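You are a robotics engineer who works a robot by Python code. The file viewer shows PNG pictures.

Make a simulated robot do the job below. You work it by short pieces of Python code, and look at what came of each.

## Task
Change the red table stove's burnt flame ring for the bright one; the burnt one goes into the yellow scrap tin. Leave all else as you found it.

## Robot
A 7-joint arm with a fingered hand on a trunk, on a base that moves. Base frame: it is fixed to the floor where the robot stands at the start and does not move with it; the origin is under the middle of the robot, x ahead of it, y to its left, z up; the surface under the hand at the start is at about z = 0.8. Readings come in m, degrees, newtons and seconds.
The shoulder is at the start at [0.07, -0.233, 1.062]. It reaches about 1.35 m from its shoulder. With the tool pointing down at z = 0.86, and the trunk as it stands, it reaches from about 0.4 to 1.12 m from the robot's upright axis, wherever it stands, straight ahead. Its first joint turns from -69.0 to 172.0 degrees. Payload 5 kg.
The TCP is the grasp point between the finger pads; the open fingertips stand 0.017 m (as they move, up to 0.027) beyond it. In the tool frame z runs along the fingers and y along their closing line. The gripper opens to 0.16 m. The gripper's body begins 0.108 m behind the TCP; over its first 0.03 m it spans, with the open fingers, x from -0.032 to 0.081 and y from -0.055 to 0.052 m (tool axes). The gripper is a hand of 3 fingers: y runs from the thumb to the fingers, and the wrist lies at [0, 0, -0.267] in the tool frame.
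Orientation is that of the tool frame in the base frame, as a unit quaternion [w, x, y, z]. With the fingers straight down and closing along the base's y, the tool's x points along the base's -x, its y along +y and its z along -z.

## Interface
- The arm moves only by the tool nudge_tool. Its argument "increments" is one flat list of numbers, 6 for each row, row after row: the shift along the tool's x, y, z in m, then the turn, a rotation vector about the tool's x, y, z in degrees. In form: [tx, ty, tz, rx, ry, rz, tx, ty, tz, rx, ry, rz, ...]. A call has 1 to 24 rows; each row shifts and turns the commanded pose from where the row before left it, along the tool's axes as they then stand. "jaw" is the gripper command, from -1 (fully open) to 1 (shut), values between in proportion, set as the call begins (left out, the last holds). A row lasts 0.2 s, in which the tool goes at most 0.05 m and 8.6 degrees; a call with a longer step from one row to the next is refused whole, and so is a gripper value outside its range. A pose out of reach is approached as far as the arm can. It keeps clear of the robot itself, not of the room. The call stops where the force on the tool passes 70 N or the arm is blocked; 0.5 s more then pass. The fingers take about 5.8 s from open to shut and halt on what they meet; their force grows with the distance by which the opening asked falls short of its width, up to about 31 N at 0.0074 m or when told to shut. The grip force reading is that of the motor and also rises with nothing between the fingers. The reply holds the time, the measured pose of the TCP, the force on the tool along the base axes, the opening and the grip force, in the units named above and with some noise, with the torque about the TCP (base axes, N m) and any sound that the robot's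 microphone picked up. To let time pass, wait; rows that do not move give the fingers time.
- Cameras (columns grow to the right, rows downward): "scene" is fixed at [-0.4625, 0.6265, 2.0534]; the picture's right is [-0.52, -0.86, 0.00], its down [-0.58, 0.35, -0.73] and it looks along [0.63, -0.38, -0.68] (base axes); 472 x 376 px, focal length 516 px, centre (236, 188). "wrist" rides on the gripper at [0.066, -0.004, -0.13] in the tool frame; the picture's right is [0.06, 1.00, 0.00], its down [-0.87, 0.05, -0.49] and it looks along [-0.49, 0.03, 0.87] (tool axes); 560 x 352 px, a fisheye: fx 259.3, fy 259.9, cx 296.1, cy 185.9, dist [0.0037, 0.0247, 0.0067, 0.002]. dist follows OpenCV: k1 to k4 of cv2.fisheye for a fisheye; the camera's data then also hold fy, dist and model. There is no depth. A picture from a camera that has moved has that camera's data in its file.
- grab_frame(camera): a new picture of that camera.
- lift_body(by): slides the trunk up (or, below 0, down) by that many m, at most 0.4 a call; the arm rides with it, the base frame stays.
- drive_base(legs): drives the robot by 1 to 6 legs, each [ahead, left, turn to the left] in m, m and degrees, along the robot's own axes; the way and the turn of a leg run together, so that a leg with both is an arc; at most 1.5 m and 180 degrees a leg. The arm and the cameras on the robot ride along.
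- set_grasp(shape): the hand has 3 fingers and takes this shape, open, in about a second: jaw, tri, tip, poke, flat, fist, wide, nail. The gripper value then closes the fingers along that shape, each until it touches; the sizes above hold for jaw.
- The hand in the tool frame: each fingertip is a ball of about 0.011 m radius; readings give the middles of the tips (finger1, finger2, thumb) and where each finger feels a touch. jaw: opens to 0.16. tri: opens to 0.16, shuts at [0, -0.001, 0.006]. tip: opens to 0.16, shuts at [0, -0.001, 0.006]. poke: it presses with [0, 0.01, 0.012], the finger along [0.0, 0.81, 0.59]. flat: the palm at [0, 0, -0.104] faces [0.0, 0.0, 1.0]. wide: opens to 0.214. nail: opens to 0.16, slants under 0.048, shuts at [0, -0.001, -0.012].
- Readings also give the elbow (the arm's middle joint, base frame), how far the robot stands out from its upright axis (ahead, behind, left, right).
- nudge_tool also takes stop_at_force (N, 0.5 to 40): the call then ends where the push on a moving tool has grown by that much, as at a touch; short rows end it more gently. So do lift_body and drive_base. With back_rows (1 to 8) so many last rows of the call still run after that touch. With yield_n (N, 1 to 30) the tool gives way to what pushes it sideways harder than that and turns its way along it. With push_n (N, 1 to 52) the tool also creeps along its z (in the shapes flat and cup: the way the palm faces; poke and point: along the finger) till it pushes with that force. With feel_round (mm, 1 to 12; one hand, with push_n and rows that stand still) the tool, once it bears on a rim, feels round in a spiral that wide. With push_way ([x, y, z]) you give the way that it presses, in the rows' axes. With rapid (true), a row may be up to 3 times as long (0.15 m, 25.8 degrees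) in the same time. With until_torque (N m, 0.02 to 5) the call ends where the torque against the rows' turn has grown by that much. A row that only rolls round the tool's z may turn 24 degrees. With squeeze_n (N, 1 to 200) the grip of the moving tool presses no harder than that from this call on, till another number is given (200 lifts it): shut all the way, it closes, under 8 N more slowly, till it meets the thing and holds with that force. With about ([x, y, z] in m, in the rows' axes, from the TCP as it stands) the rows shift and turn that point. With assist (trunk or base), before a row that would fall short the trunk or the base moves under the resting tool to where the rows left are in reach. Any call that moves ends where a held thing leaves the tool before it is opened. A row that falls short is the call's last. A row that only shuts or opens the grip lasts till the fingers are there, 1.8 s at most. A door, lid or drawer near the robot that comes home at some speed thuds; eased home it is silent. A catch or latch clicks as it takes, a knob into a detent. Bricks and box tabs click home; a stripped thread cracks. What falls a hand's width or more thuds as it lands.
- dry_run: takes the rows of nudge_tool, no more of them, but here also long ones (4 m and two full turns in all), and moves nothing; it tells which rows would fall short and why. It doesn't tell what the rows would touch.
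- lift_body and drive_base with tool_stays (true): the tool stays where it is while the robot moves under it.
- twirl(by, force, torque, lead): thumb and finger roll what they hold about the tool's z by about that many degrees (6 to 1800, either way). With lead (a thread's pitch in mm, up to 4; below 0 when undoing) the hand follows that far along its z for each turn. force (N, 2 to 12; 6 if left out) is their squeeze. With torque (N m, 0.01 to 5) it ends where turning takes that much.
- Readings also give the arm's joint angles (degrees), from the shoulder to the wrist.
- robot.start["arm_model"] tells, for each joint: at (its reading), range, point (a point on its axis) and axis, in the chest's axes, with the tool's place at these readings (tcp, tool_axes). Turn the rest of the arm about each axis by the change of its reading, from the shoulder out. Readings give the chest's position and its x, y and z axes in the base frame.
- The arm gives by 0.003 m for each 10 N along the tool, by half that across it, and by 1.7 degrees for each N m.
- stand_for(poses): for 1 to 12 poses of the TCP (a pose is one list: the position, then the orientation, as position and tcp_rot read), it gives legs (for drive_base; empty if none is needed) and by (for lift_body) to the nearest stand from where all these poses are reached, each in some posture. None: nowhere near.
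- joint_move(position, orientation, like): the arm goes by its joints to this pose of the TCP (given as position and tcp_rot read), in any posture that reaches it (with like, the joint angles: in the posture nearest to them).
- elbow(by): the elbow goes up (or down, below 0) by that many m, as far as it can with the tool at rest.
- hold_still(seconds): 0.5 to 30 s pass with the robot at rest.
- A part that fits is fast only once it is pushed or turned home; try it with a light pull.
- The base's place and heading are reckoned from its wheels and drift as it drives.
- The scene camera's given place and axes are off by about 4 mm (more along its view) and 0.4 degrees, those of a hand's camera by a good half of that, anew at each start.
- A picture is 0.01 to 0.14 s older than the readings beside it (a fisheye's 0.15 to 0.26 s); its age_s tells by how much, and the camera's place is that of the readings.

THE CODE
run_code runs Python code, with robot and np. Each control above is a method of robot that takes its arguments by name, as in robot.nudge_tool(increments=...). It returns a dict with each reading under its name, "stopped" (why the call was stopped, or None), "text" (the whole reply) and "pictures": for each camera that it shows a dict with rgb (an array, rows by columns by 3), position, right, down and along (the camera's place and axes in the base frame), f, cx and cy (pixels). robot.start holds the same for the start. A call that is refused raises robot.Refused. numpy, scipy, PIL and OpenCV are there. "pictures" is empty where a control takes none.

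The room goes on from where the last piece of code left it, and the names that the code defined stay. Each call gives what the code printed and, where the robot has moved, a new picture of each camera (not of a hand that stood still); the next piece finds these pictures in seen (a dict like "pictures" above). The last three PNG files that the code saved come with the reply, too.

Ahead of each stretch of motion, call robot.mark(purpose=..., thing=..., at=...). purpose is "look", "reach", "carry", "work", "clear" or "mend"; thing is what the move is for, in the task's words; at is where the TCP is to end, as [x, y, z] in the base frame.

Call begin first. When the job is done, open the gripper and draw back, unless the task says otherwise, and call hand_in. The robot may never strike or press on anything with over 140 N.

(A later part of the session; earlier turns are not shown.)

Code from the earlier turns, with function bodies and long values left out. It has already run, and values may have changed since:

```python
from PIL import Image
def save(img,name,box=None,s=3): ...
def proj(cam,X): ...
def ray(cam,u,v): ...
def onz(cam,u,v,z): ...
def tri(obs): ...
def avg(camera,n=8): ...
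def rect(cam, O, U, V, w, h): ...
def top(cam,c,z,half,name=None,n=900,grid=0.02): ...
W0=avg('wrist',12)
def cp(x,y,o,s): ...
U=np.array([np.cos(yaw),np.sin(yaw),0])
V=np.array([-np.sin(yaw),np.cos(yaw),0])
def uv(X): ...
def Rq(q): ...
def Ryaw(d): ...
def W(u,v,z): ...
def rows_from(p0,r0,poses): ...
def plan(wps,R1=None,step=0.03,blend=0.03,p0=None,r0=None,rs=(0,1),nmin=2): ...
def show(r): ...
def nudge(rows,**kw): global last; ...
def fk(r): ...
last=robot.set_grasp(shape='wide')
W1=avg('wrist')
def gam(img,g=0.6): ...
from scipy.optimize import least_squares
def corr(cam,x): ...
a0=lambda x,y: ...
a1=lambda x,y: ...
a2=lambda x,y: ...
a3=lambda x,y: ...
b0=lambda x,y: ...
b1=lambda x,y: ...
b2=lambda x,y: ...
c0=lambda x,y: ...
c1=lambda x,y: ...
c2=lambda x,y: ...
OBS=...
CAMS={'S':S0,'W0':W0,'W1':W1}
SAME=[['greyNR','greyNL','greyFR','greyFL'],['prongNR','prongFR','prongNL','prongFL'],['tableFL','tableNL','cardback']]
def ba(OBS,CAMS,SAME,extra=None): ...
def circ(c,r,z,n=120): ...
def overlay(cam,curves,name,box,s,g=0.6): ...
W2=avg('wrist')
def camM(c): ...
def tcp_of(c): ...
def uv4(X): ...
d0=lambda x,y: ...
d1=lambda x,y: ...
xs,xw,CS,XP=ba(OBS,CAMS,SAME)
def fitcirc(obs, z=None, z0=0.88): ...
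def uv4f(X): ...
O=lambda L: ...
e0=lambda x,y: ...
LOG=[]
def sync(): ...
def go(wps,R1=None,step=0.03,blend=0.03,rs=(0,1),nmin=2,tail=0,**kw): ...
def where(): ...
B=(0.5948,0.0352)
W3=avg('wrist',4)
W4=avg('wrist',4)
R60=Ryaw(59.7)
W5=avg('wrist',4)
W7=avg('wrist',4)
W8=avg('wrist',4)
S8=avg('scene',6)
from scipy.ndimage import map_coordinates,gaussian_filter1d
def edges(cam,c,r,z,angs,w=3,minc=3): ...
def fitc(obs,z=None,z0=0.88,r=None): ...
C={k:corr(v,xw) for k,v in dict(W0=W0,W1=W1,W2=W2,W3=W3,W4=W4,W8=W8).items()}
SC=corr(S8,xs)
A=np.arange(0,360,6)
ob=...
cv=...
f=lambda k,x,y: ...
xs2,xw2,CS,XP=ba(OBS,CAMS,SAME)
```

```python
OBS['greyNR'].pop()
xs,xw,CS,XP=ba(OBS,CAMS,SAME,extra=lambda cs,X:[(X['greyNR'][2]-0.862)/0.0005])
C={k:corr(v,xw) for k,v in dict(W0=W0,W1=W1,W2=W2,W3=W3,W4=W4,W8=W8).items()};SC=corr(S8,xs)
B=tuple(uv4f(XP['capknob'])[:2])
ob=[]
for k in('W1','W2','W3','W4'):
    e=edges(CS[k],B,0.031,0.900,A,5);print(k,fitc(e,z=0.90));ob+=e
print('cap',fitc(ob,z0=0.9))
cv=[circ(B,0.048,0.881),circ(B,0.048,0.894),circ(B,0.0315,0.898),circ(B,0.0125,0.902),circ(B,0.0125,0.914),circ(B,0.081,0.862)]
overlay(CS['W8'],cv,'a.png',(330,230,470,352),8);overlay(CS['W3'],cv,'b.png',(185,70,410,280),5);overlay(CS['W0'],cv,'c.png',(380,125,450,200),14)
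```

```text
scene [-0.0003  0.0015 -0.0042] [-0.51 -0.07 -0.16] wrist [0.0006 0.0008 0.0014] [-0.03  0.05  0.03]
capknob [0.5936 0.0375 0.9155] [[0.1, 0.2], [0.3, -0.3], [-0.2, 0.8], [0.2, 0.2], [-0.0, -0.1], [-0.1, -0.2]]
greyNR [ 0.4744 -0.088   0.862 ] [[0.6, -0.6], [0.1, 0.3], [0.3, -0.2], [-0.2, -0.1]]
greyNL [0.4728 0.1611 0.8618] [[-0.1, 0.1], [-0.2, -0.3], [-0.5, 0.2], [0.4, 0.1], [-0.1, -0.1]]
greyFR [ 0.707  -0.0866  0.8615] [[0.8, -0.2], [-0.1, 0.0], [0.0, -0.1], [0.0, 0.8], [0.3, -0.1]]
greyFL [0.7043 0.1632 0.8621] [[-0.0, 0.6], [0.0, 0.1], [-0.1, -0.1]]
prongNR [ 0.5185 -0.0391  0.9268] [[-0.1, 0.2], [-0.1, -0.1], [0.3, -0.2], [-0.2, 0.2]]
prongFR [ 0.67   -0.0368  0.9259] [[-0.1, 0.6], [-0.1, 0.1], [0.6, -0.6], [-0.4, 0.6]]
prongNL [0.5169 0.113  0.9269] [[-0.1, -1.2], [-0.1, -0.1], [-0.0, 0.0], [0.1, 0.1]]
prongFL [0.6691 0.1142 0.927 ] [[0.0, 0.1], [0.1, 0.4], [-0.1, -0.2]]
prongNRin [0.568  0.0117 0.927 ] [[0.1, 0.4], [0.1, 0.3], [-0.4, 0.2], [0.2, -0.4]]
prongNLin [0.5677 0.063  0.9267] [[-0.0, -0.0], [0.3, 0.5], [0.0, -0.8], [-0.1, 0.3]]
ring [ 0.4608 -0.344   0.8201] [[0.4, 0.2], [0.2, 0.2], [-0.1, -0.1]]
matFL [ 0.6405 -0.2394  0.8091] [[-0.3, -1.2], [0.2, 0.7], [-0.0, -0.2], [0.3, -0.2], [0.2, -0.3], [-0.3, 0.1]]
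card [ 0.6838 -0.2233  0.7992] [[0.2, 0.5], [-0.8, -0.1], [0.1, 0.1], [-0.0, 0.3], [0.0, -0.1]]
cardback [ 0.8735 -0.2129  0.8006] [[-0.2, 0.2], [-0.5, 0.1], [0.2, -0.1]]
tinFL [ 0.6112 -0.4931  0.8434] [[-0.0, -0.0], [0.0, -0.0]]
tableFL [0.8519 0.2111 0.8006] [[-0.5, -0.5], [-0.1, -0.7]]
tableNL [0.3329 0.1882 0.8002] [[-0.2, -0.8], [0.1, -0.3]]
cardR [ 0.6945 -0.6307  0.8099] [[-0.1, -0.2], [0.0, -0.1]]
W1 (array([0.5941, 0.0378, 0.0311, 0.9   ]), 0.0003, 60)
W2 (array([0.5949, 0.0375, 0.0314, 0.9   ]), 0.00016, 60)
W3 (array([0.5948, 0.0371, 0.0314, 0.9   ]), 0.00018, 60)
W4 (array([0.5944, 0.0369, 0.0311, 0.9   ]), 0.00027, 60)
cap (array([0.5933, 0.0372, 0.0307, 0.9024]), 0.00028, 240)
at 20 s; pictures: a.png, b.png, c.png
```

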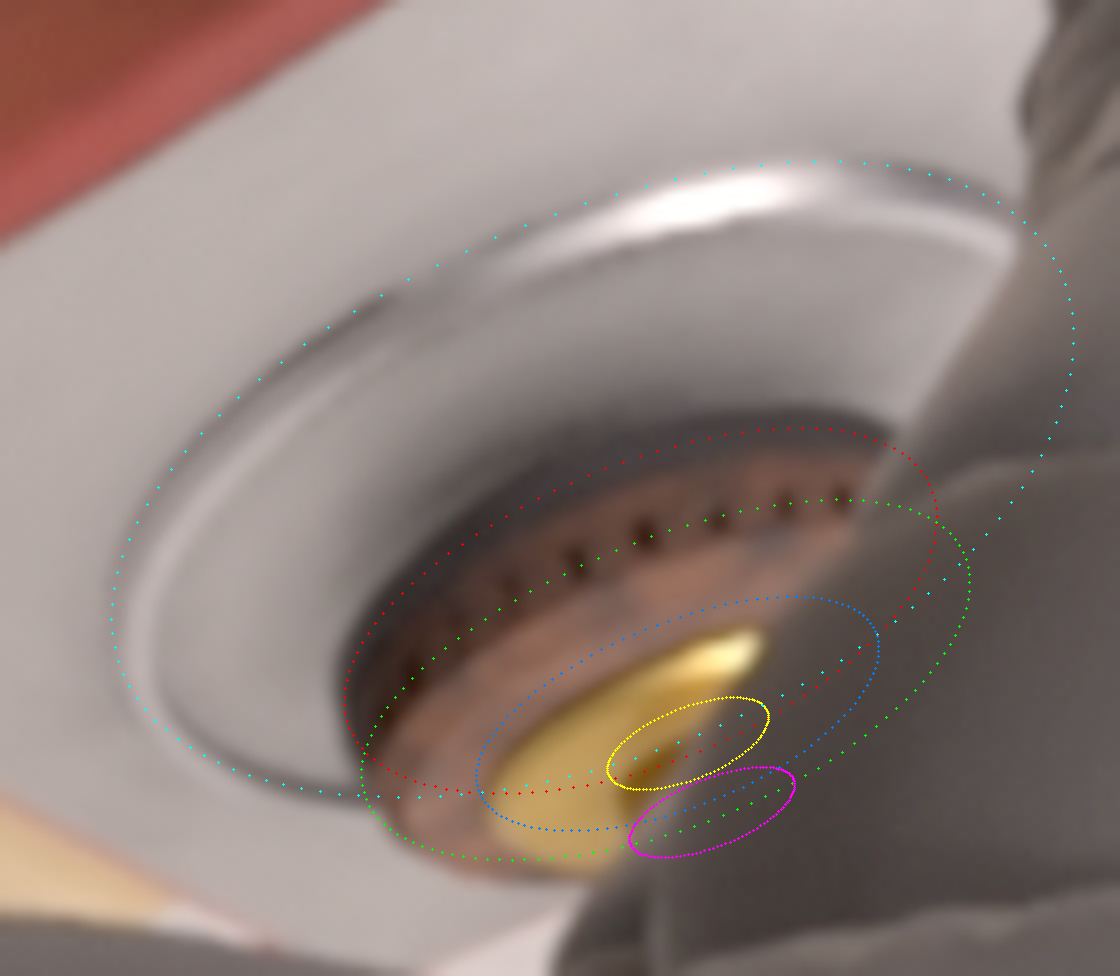

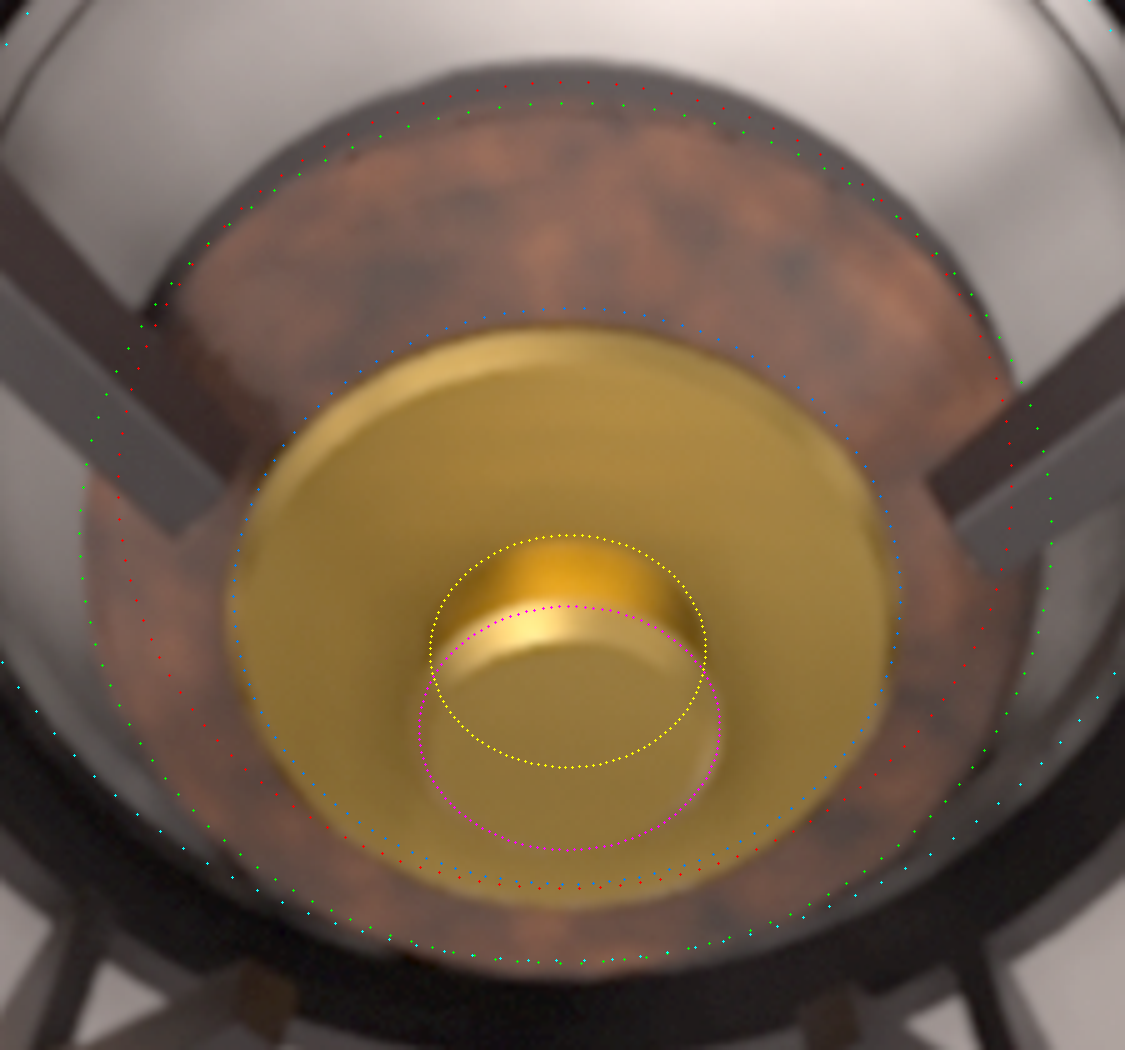

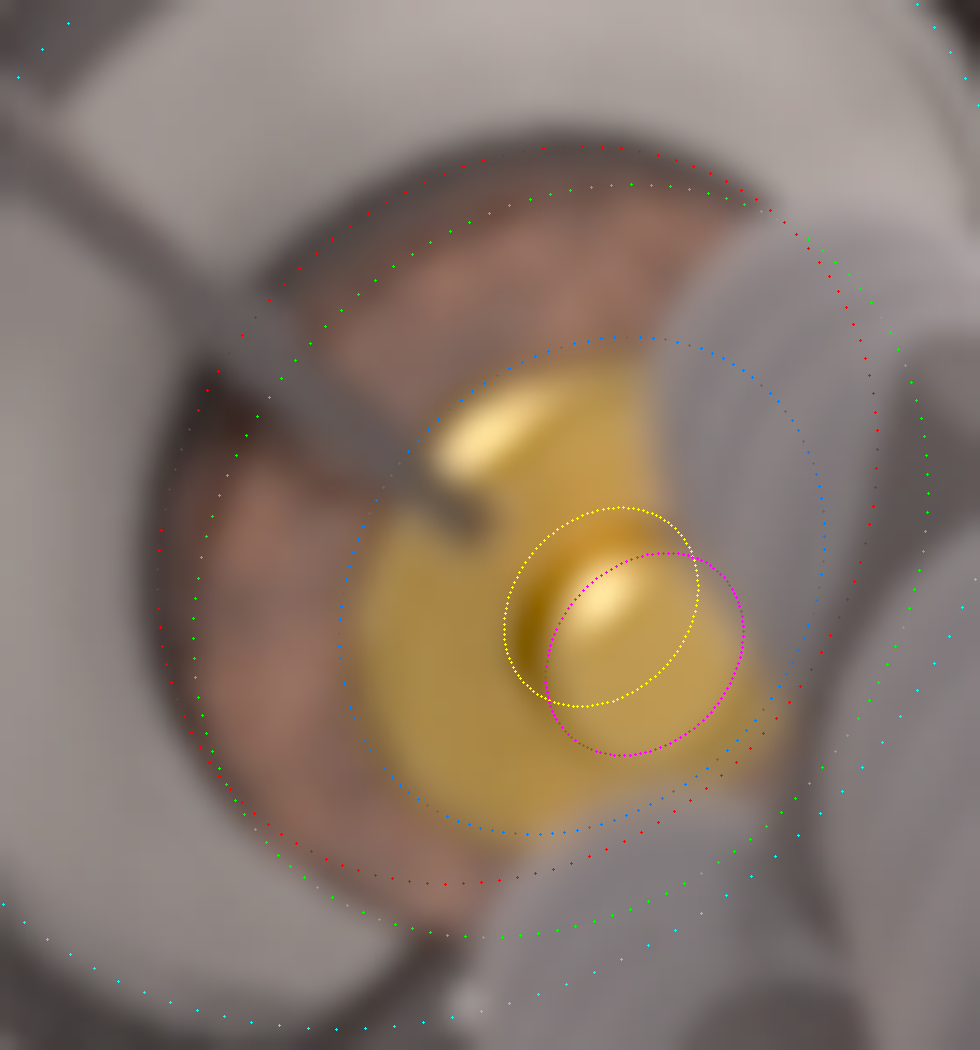

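```python
B=(0.5936,0.0373)
TY=R60.apply([0,1,0]);TX=R60.apply([1,0,0])
def jw(w): return float(1-2*w/0.214)
robot.mark(purpose='reach',thing="the burner's brass cap",at=list(W(*B,0.927)-0.0025*TY))
go([W(0.58,-0.12,0.965),W(*B,0.965)-0.0025*TY,W(*B,0.948)-0.0025*TY],R60,step=0.013,jaw=jw(0.032))
W9=avg('wrist',4);S9=avg('scene',6)
c=corr(W9,xw)
cv=[circ(B,0.047,0.897),circ(B,0.0307,0.9024),circ(B,0.012,0.905),circ(B,0.012,0.915)]
overlay(c,cv,'a.png',(185,40,410,280),4.5);save(gam(S9['rgb'],0.7),'b.png',(120,130,270,280),7)
print([uv(p) for p in fk(last)[3:]])
```

```text
{'stopped': None, 'clock': 24.8, 'position': [0.5679, 0.1832, 0.9461], 'tcp_rot': [-0.002, -0.496, 0.869, 0.001], 'wrist_force': [0.5, 0.2, -0.2], 'moment': [0.02, -0.01, 0.0], 'opening': 0.0333, 'grip_force': 0.1, 'shape': 'wide', 'fingertips': [[0.0148, 0.0254, 0.0059], [-0.0151, 0.0269, 0.0055], [0.0002, -0.0282, 0.0049]], 'joint angles': [134.3, 3.2, -108.7, 109.8, -58.9, 36.3, 49.9], 'elbow': [0.4807, -0.2291, 1.4476], "joints allow a turn about the tool's z of": [120.0, -240.0], 'chest position': [0.0041, -0.0017, 1.0614]}
  at uv [0.5963 0.0336 0.9457] rot [2.000e-02 9.000e-02 4.476e+01]
[array([ 0.409, -0.342,  1.446]), array([0.538, 0.033, 1.291]), array([0.594, 0.037, 1.215]), array([0.594, 0.037, 1.16 ]), array([0.593, 0.037, 0.948])]
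at 25 s; pictures: scene, wrist, a.png, b.png
```

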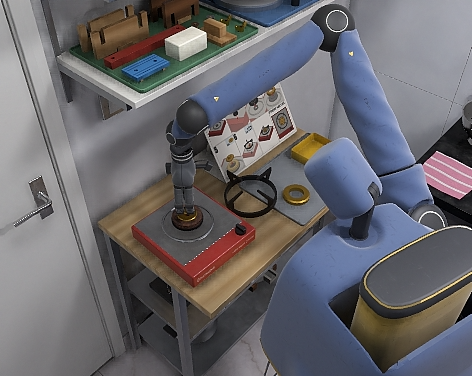

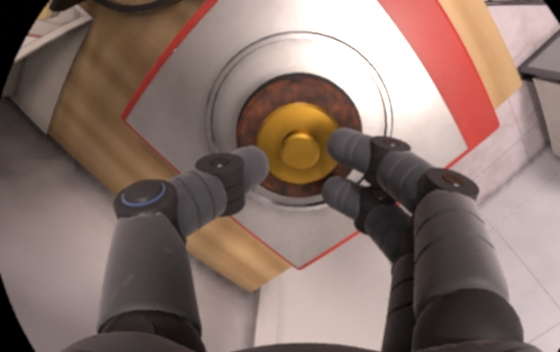

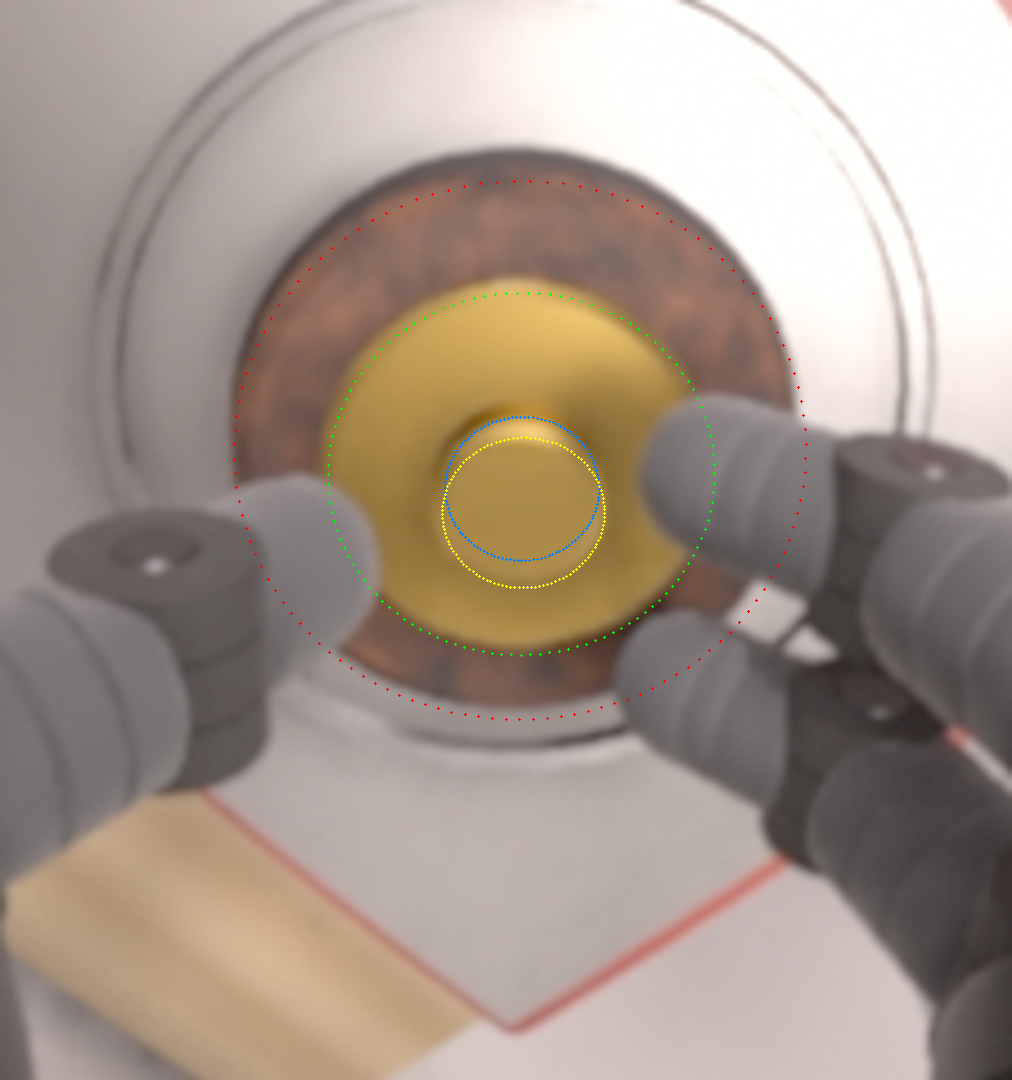

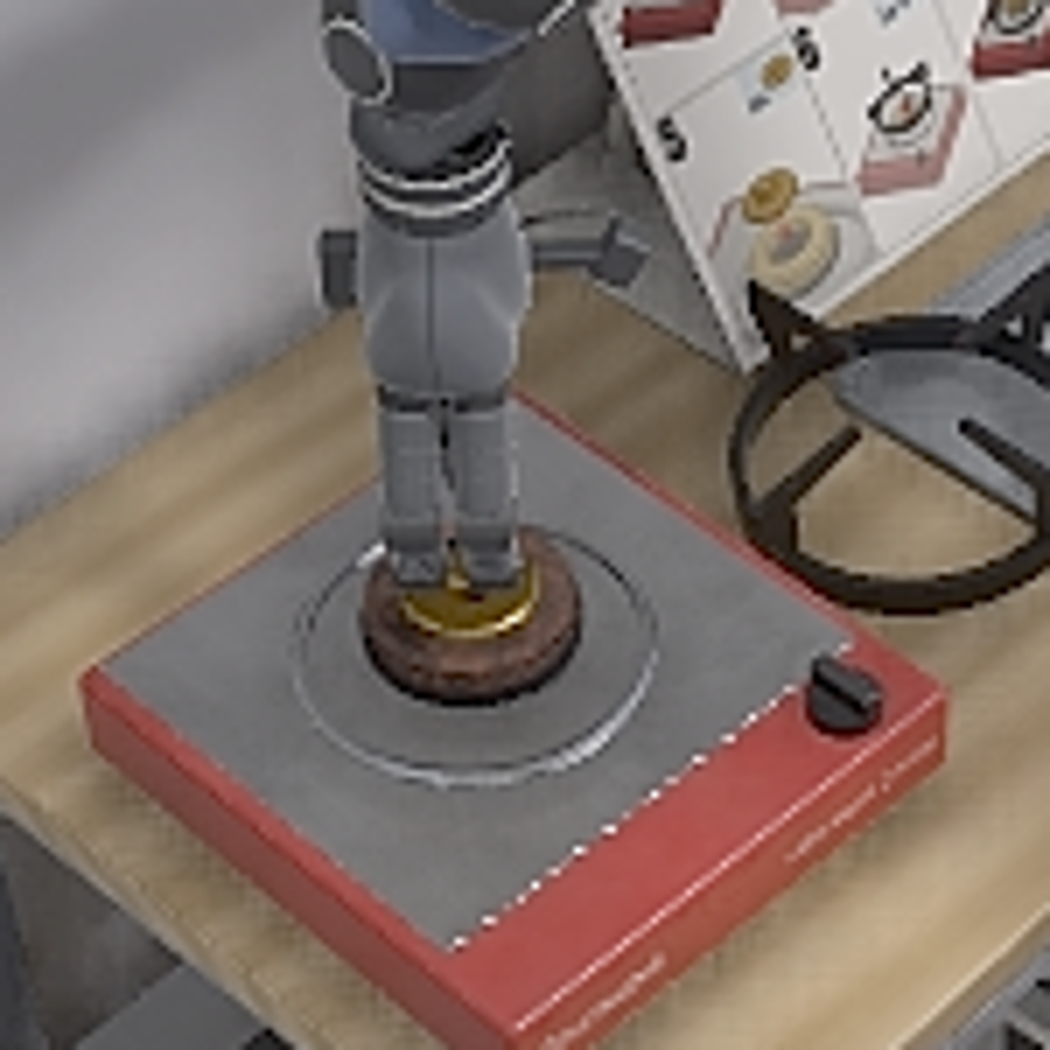

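```python
e=edges(c,B,0.0307,0.9024,np.r_[-30:75:5,150:290:5],5);print(fitc(e,z=0.9024),fitc(e,r=0.0307,z0=0.9024))
for k in ('W2','W3','W4'):
    e=edges(C[k],B,0.0307,0.9024,A,5);print(k,fitc(e,z=0.9024))
p,R=sync()
tips=[p+R.apply(t) for t in last['fingertips']]
def ball(cam,X,r):
    d=X-cam['position'];d/=np.linalg.norm(d);a=np.cross(d,[0,0,1.]);a/=np.linalg.norm(a);b=np.cross(d,a)
    return np.array([X+r*(np.cos(t)*a+np.sin(t)*b) for t in np.linspace(0,6.28,50)])
overlay(c,[ball(c,t,0.0105) for t in tips]+[np.array([XP[k] for k in SAME[0]])],'a.png',(110,80,480,290),3.6)
overlay(c,[ball(c,t,0.0105) for t in tips],'b.png',(220,110,380,230),8)
```

```text
(array([0.5931, 0.0355, 0.0305, 0.9024]), 0.00028, 45) (array([0.5933, 0.0358, 0.031 , 0.9015]), 0.00029, 45)
W2 (array([0.5932, 0.0371, 0.0304, 0.9024]), 0.00016, 60)
W3 (array([0.5933, 0.0378, 0.0307, 0.9024]), 0.00017, 60)
W4 (array([0.5947, 0.037 , 0.0308, 0.9024]), 0.00024, 60)
at 25 s; pictures: a.png, b.png
```

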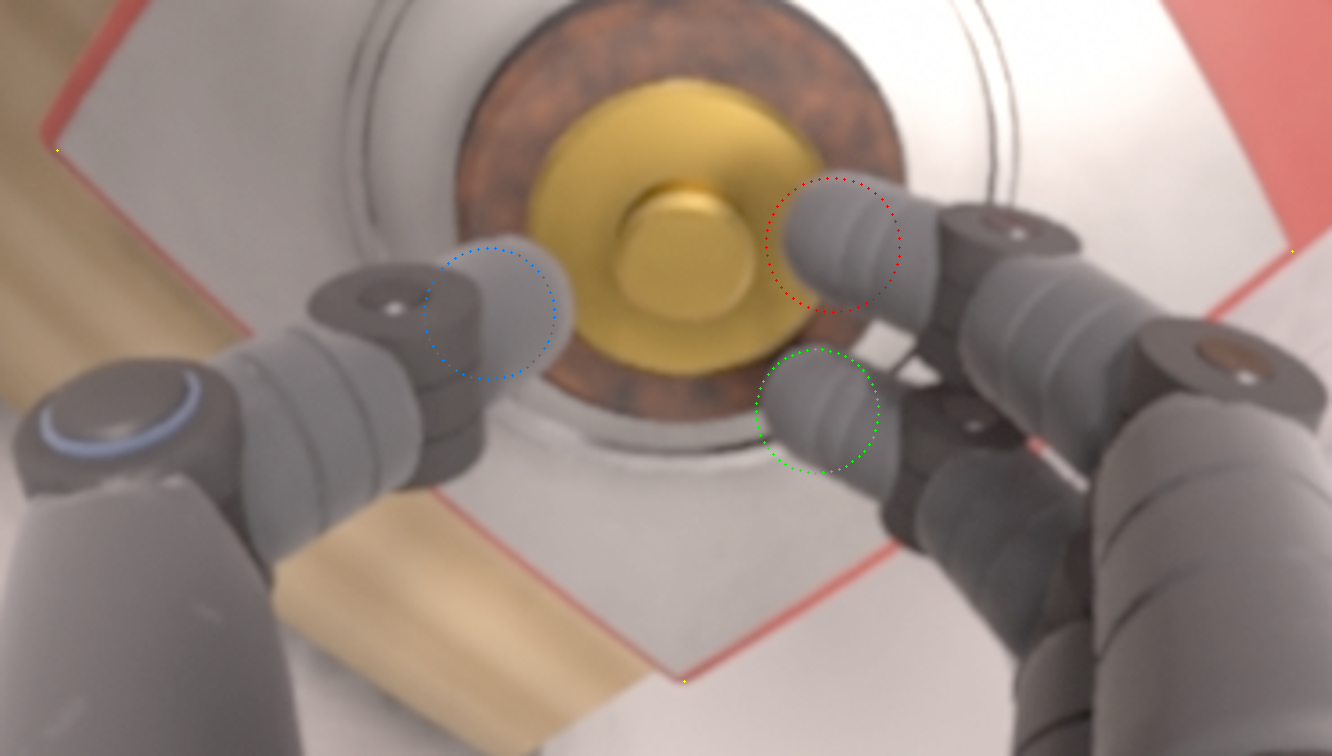

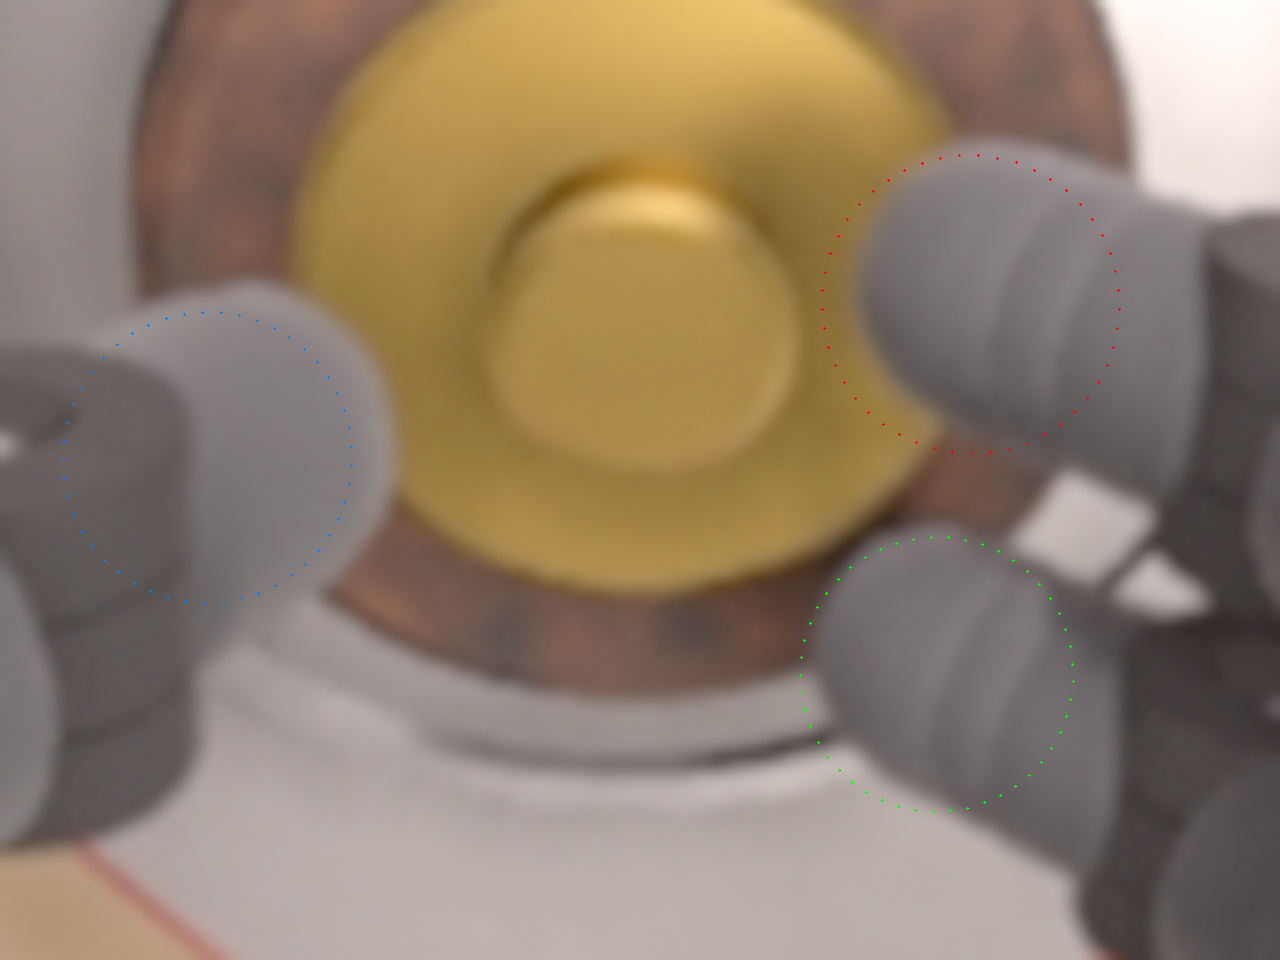

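```python
def down(steps,**kw):
    r=nudge([x for s in steps for x in (0,0,s,0,0,0)],**kw);where();return r
r=down([.005,.005,.005,.004,.002,.0015,.0015,.001,.001,.001,.001,.001],stop_at_force=2.5)
W10=avg('wrist',4);save(gam(W10['rgb']),'a.png',(185,60,410,280),4.5)
```

```text
{'stopped': "stopped in row 8: the force on the tool changed by as much as was asked; the commanded pose now lies on the row's line, as far along as the tool got", 'clock': 26.9, 'position': [0.5686, 0.1842, 0.9234], 'tcp_rot': [-0.002, -0.496, 0.869, 0.001], 'wrist_force': [-0.1, -0.1, 0.9], 'moment': [-0.01, -0.01, -0.01], 'opening': 0.0336, 'grip_force': 0.1, 'shape': 'wide', 'fingertips': [[0.0148, 0.0254, 0.0059], [-0.0151, 0.0269, 0.0055], [0.0002, -0.0282, 0.0049]], 'touch': [None, [-0.015, 0.0256, 0.0183], None], 'joint angles': [132.5, 2.8, -109.2, 110.5, -58.6, 34.0, 50.5], 'elbow': [0.4912, -0.2231, 1.4322], "joints allow a turn about the tool's z of": [120.0, -240.0], 'chest position': [0.004, -0.0016, 1.0613], 'stopped in row 8': "the force on the tool changed by as much as was asked; the commanded pose now lies on the row's line, as far along as the tool got"}
  at uv [0.5962 0.0334 0.9226] rot [2.00e-02 1.00e-01 4.48e+01]
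at 27 s; pictures: scene, wrist, a.png
```

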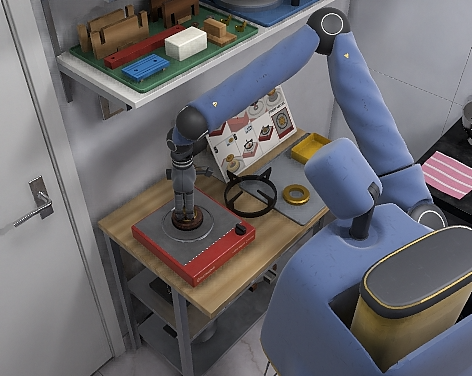

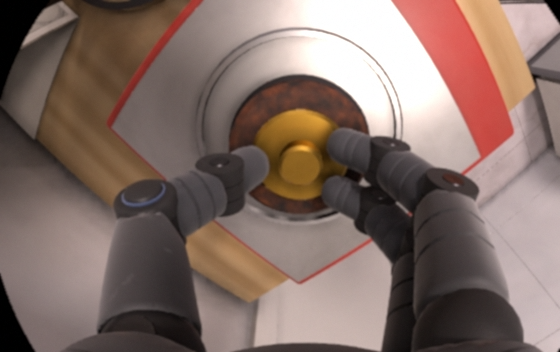

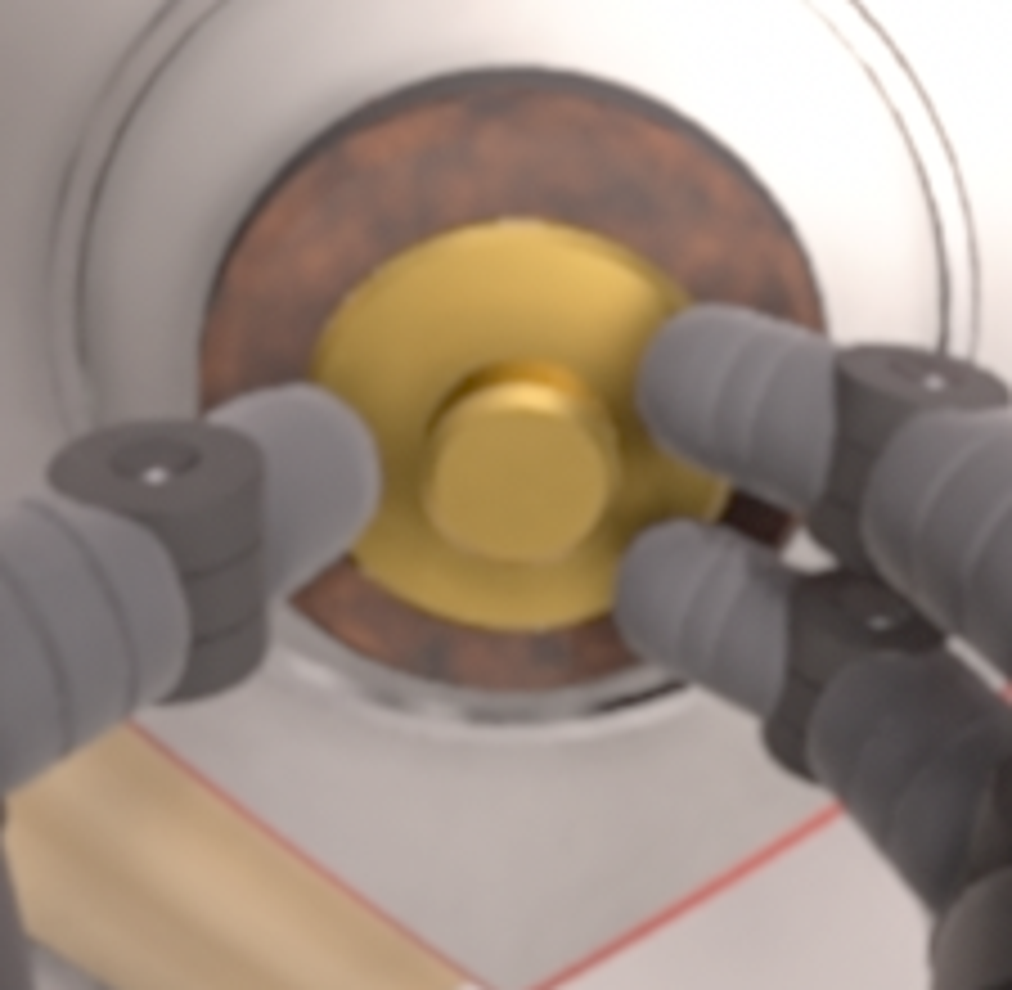

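```python
r=nudge([0.]*12,jaw=1,squeeze_n=9);Cap_home,_=where()
W11=avg('wrist',4);save(gam(W11['rgb']),'a.png',(185,60,410,280),4.5)
```

```text
{'stopped': None, 'clock': 28.6, 'position': [0.5688, 0.1841, 0.9236], 'tcp_rot': [-0.002, -0.496, 0.869, 0.001], 'wrist_force': [1.0, -0.2, 1.3], 'mean force': [0.27, -0.25, 0.82], 'moment': [0.01, -0.01, -0.03], 'opening': 0.0185, 'grip_force': 8.1, 'shape': 'wide', 'fingertips': [[0.0147, 0.0168, 0.0057], [-0.0149, 0.0169, 0.0052], [0.0008, -0.0194, 0.0038]], 'touch': [[0.009, 0.0115, 0.0077], [-0.0092, 0.0113, 0.0075], [-0.0001, -0.0115, 0.0088]], 'joint angles': [132.6, 2.8, -109.2, 110.5, -58.6, 34.1, 50.5], 'elbow': [0.4933, -0.2239, 1.4334], "joints allow a turn about the tool's z of": [120.0, -240.0], 'chest position': [0.0041, -0.0016, 1.0614]}
  at uv [0.5964 0.0333 0.9228] rot [-2.000e-02  8.000e-02  4.479e+01]
at 29 s; pictures: scene, wrist, a.png
```

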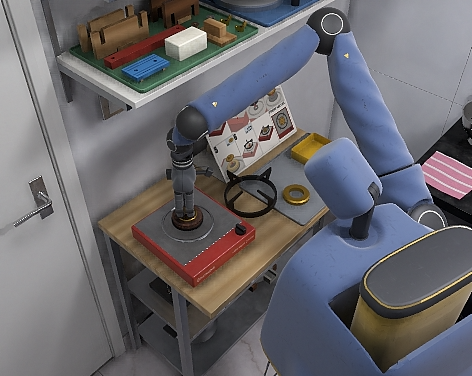

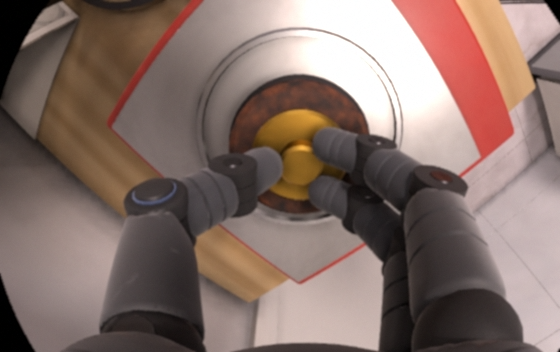

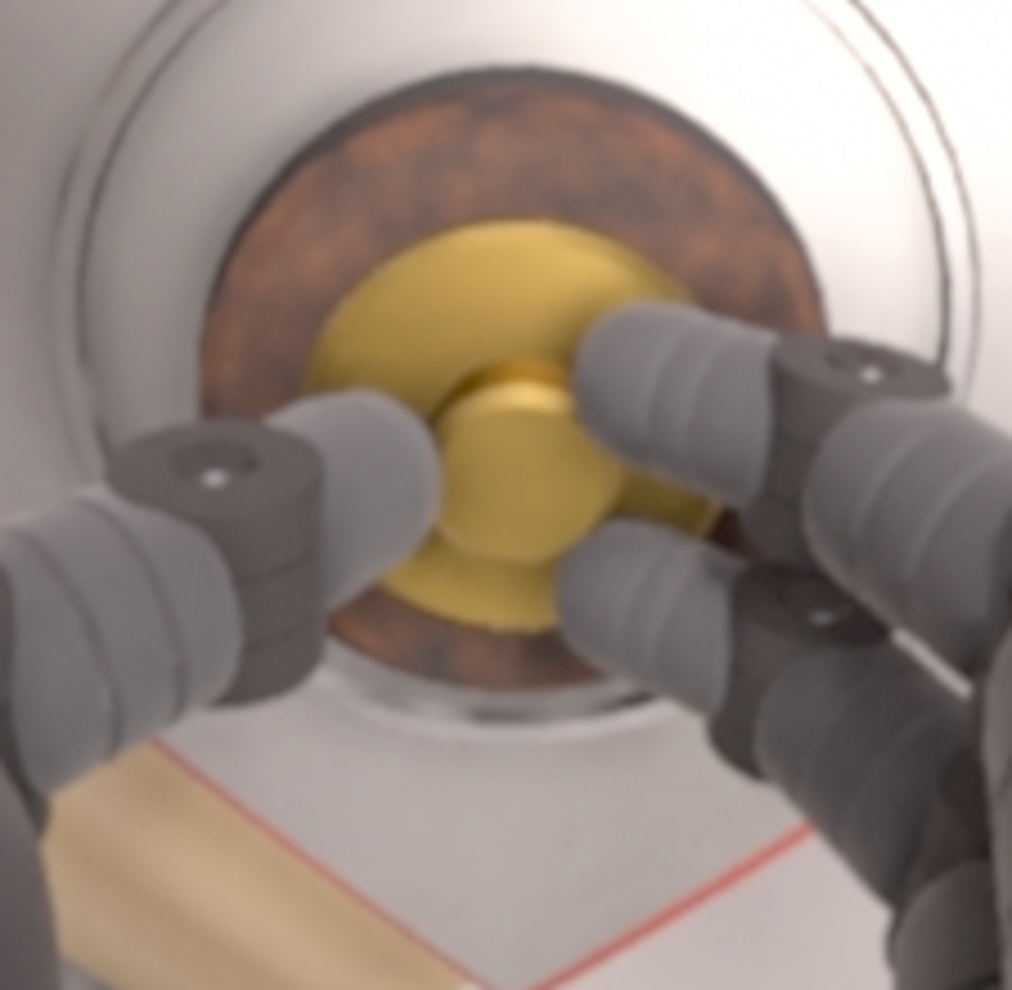

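```python
robot.mark(purpose='carry',thing="the burner's brass cap",at=list(W(0.505,0.125,0.888)))
r=down([-.002,-.003,-.005,-.007,-.007,-.004])
W12=avg('wrist',4);S12=avg('scene',6);save(gam(W12['rgb']),'a.png',(185,60,410,280),4.5);save(gam(S12['rgb'],0.7),'b.png',(150,170,230,250),12)
```

```text
{'stopped': 'stopped in row 5: the held thing left the tool; the commanded pose is now the measured one', 'clock': 29.9, 'position': [0.5673, 0.1841, 0.9449], 'tcp_rot': [-0.002, -0.496, 0.869, 0.001], 'wrist_force': [0.4, 0.4, -0.5], 'moment': [-0.04, -0.04, 0.02], 'opening': 0.0092, 'grip_force': 0.0, 'shape': 'wide', 'fingertips': [[0.0149, 0.0152, 0.0062], [-0.0151, 0.0149, 0.0058], [0.0003, -0.0163, 0.0041]], 'joint angles': [133.7, 3.2, -108.3, 109.8, -59.5, 35.8, 49.9], 'elbow': [0.4851, -0.2302, 1.4457], "joints allow a turn about the tool's z of": [120.0, -240.0], 'chest position': [0.0038, -0.0016, 1.0614], 'stopped in row 5': 'the held thing left the tool; the commanded pose is now the measured one'}
  at uv [0.5954 0.0347 0.9435] rot [ 0.05  0.06 44.75]
at 30 s; pictures: scene, wrist, a.png, b.png
```

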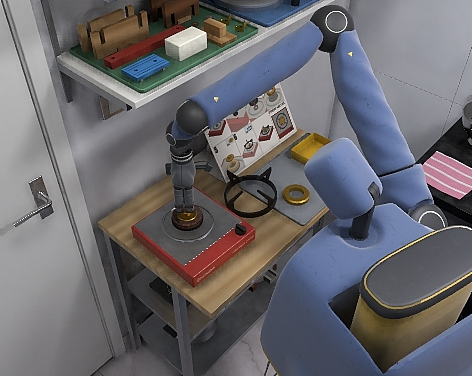

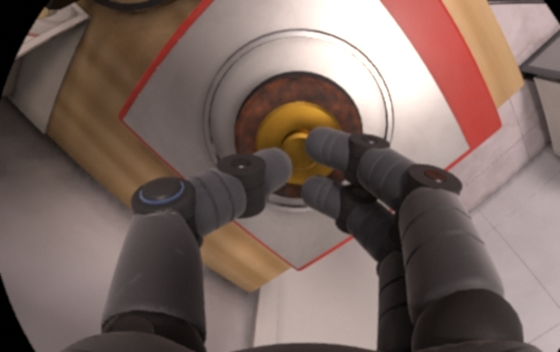

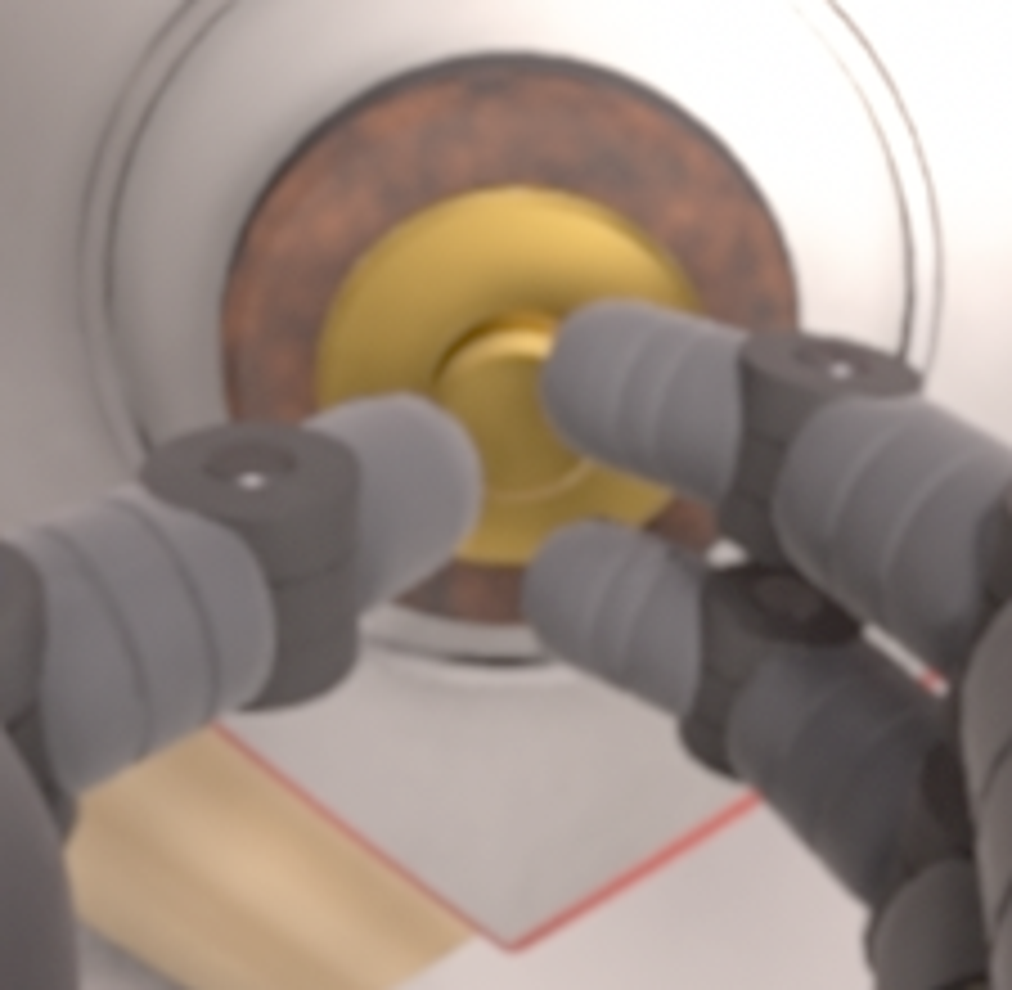

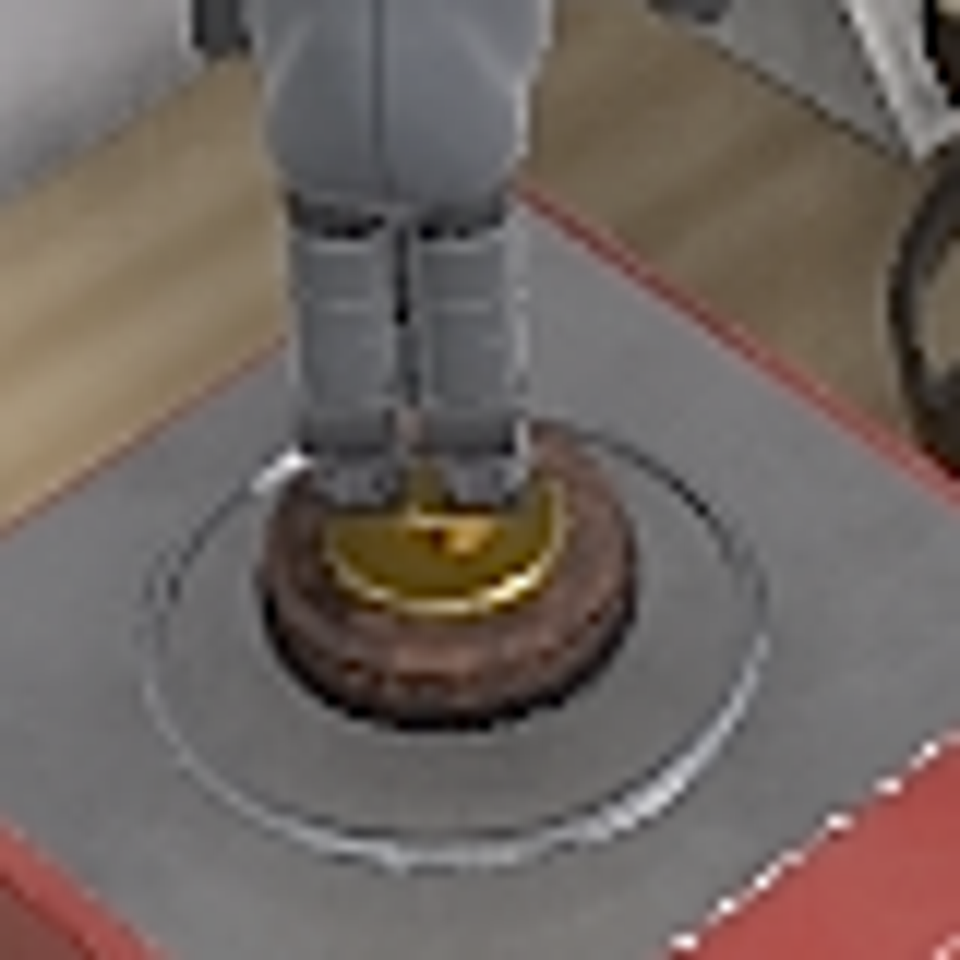

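```python
for k,w in (('W9',W9),('W10',W10),('W11',W11),('W12',W12)):
    c=corr(w,xw)
    a=fitc(edges(c,(0.5931,0.0355),0.0307,0.9024,np.r_[20:55:3,170:290:4],4),z=0.9024)
    b=fitc(edges(c,(0.5931,0.0355),0.0472,0.897,np.r_[20:55:3,150:170:3,280:310:3],4),z=0.897)
    print(k,a,b,(a[0]-b[0])[:2])
im=np.hstack([top(corr(w,xw),W(*B,0)[:2],0.902,0.06,None,600,None) for w in(W9,W12)]);Image.fromarray(gam(im)).save('a.png')
save(gam(W8['rgb'],0.9),'b.png',(90,115,210,235),8)
```

```text
W9 (array([0.5941, 0.0348, 0.0302, 0.9024]), 0.00036, 42) (array([0.5929, 0.0346, 0.0473, 0.897 ]), 0.0002, 29) [0.0012 0.0002]
W10 (array([0.5929, 0.035 , 0.0307, 0.9024]), 0.00013, 41) (array([0.5927, 0.0341, 0.0471, 0.897 ]), 0.00021, 29) [0.0002 0.0009]
W11 (array([0.5931, 0.035 , 0.0307, 0.9024]), 0.00014, 40) (array([0.5928, 0.0341, 0.0472, 0.897 ]), 0.00017, 28) [0.0003 0.0009]
W12 (array([0.5926, 0.036 , 0.031 , 0.9024]), 0.00026, 39) (array([0.5921, 0.035 , 0.0479, 0.897 ]), 0.00018, 29) [0.0005 0.001 ]
at 30 s; pictures: a.png, b.png
```

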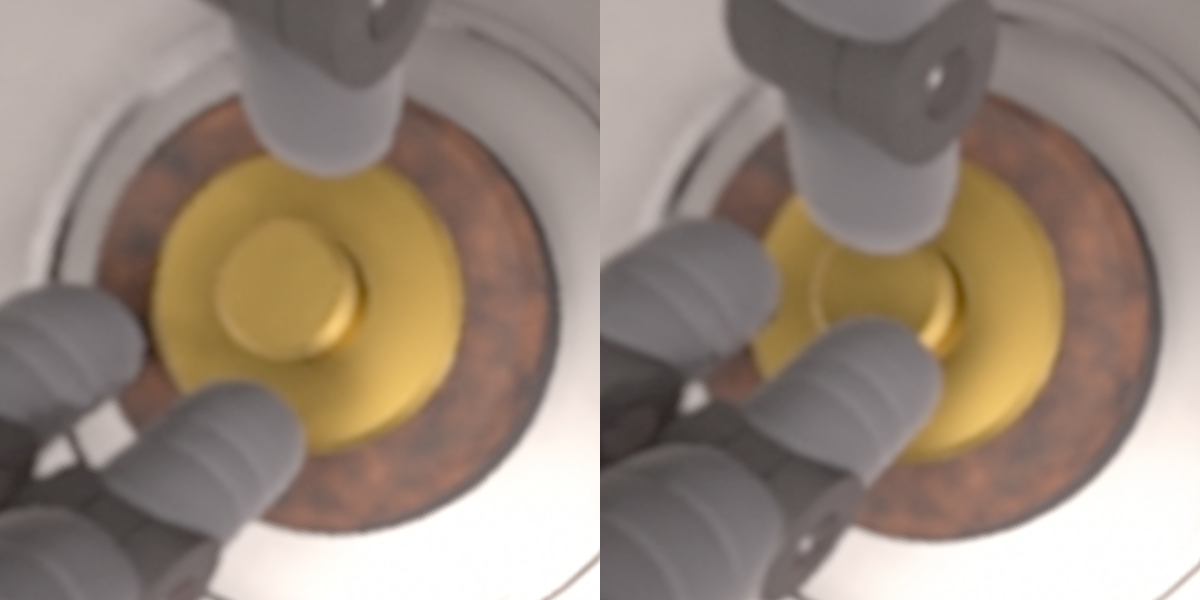

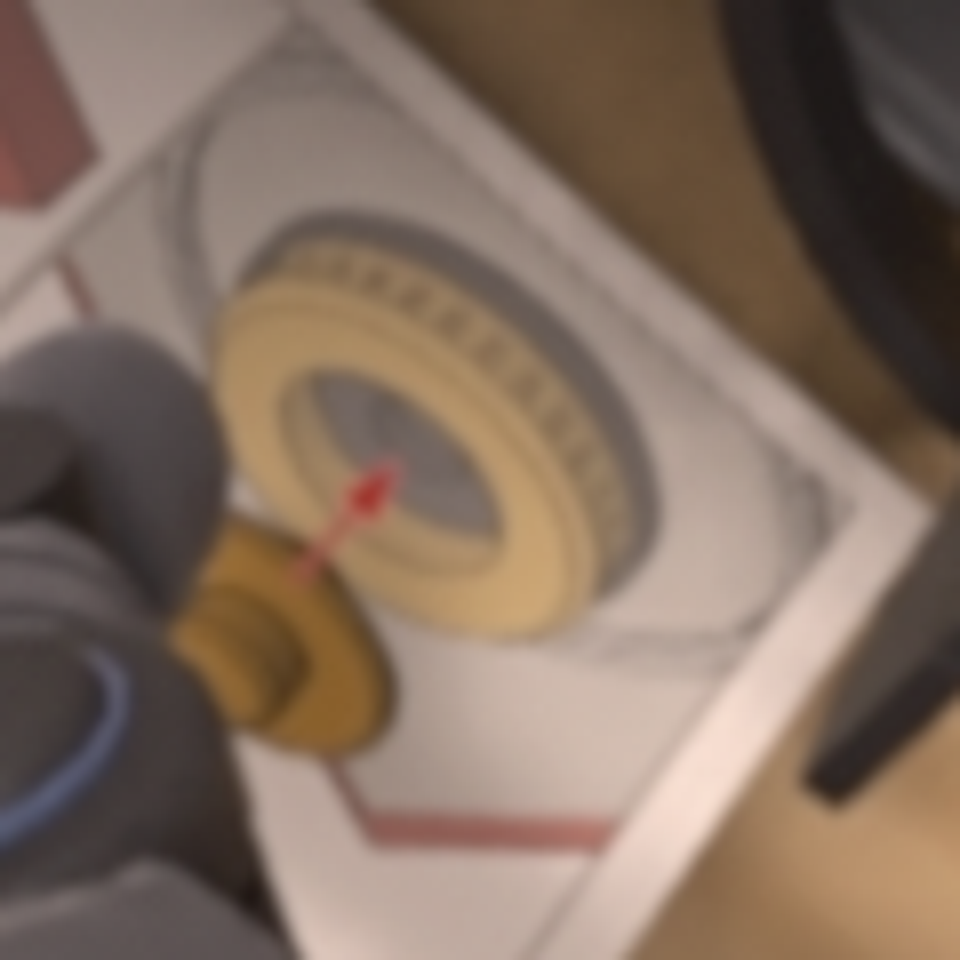

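```python
robot.mark(purpose='mend',thing="the burner's brass cap",at=list(W(0.5955,0.0345,0.908)))
last=robot.set_grasp(shape='nail');show(last)
r=nudge([0,0,.0002,0,0,0]*23,jaw=1-2*0.036/0.16);where()
W13=avg('wrist',4);S13=avg('scene',6);save(gam(W13['rgb']),'a.png',(165,60,430,280),4.5);save(gam(S13['rgb'],0.7),'b.png',(150,170,230,250),12)
```

```text
{'stopped': None, 'clock': 30.9, 'position': [0.5674, 0.1841, 0.9444], 'tcp_rot': [-0.002, -0.496, 0.869, 0.001], 'wrist_force': [0.4, 0.4, -1.5], 'moment': [0.01, -0.02, 0.03], 'opening': 0.1597, 'grip_force': 0.0, 'shape': 'nail', 'fingertips': [[0.0144, 0.0824, 0.01], [-0.0143, 0.0819, 0.0093], [-0.0001, -0.0881, 0.0073]], 'joint angles': [133.7, 3.1, -108.3, 109.8, -59.5, 35.9, 49.9], 'elbow': [0.4819, -0.2262, 1.442], 'chest position': [0.004, -0.0016, 1.0613]}
{'stopped': None, 'clock': 38.0, 'position': [0.5682, 0.1847, 0.9401], 'tcp_rot': [-0.002, -0.496, 0.869, 0.001], 'wrist_force': [0.0, 0.0, 0.4], 'moment': [0.02, -0.02, 0.0], 'opening': 0.0368, 'grip_force': 0.1, 'shape': 'nail', 'fingertips': [[0.0153, 0.028, -0.0118], [-0.0149, 0.0285, -0.0121], [0.0002, -0.0297, -0.0127]], 'joint angles': [133.4, 3.1, -108.4, 109.9, -59.5, 35.5, 49.9], 'elbow': [0.4894, -0.231, 1.4426], "joints allow a turn about the tool's z of": [120.0, -240.0], 'chest position': [0.004, -0.0016, 1.0613]}
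  at uv [0.5973 0.0341 0.939 ] rot [-2.000e-02  4.000e-02  4.479e+01]
at 38 s; pictures: scene, wrist, a.png, b.png
```

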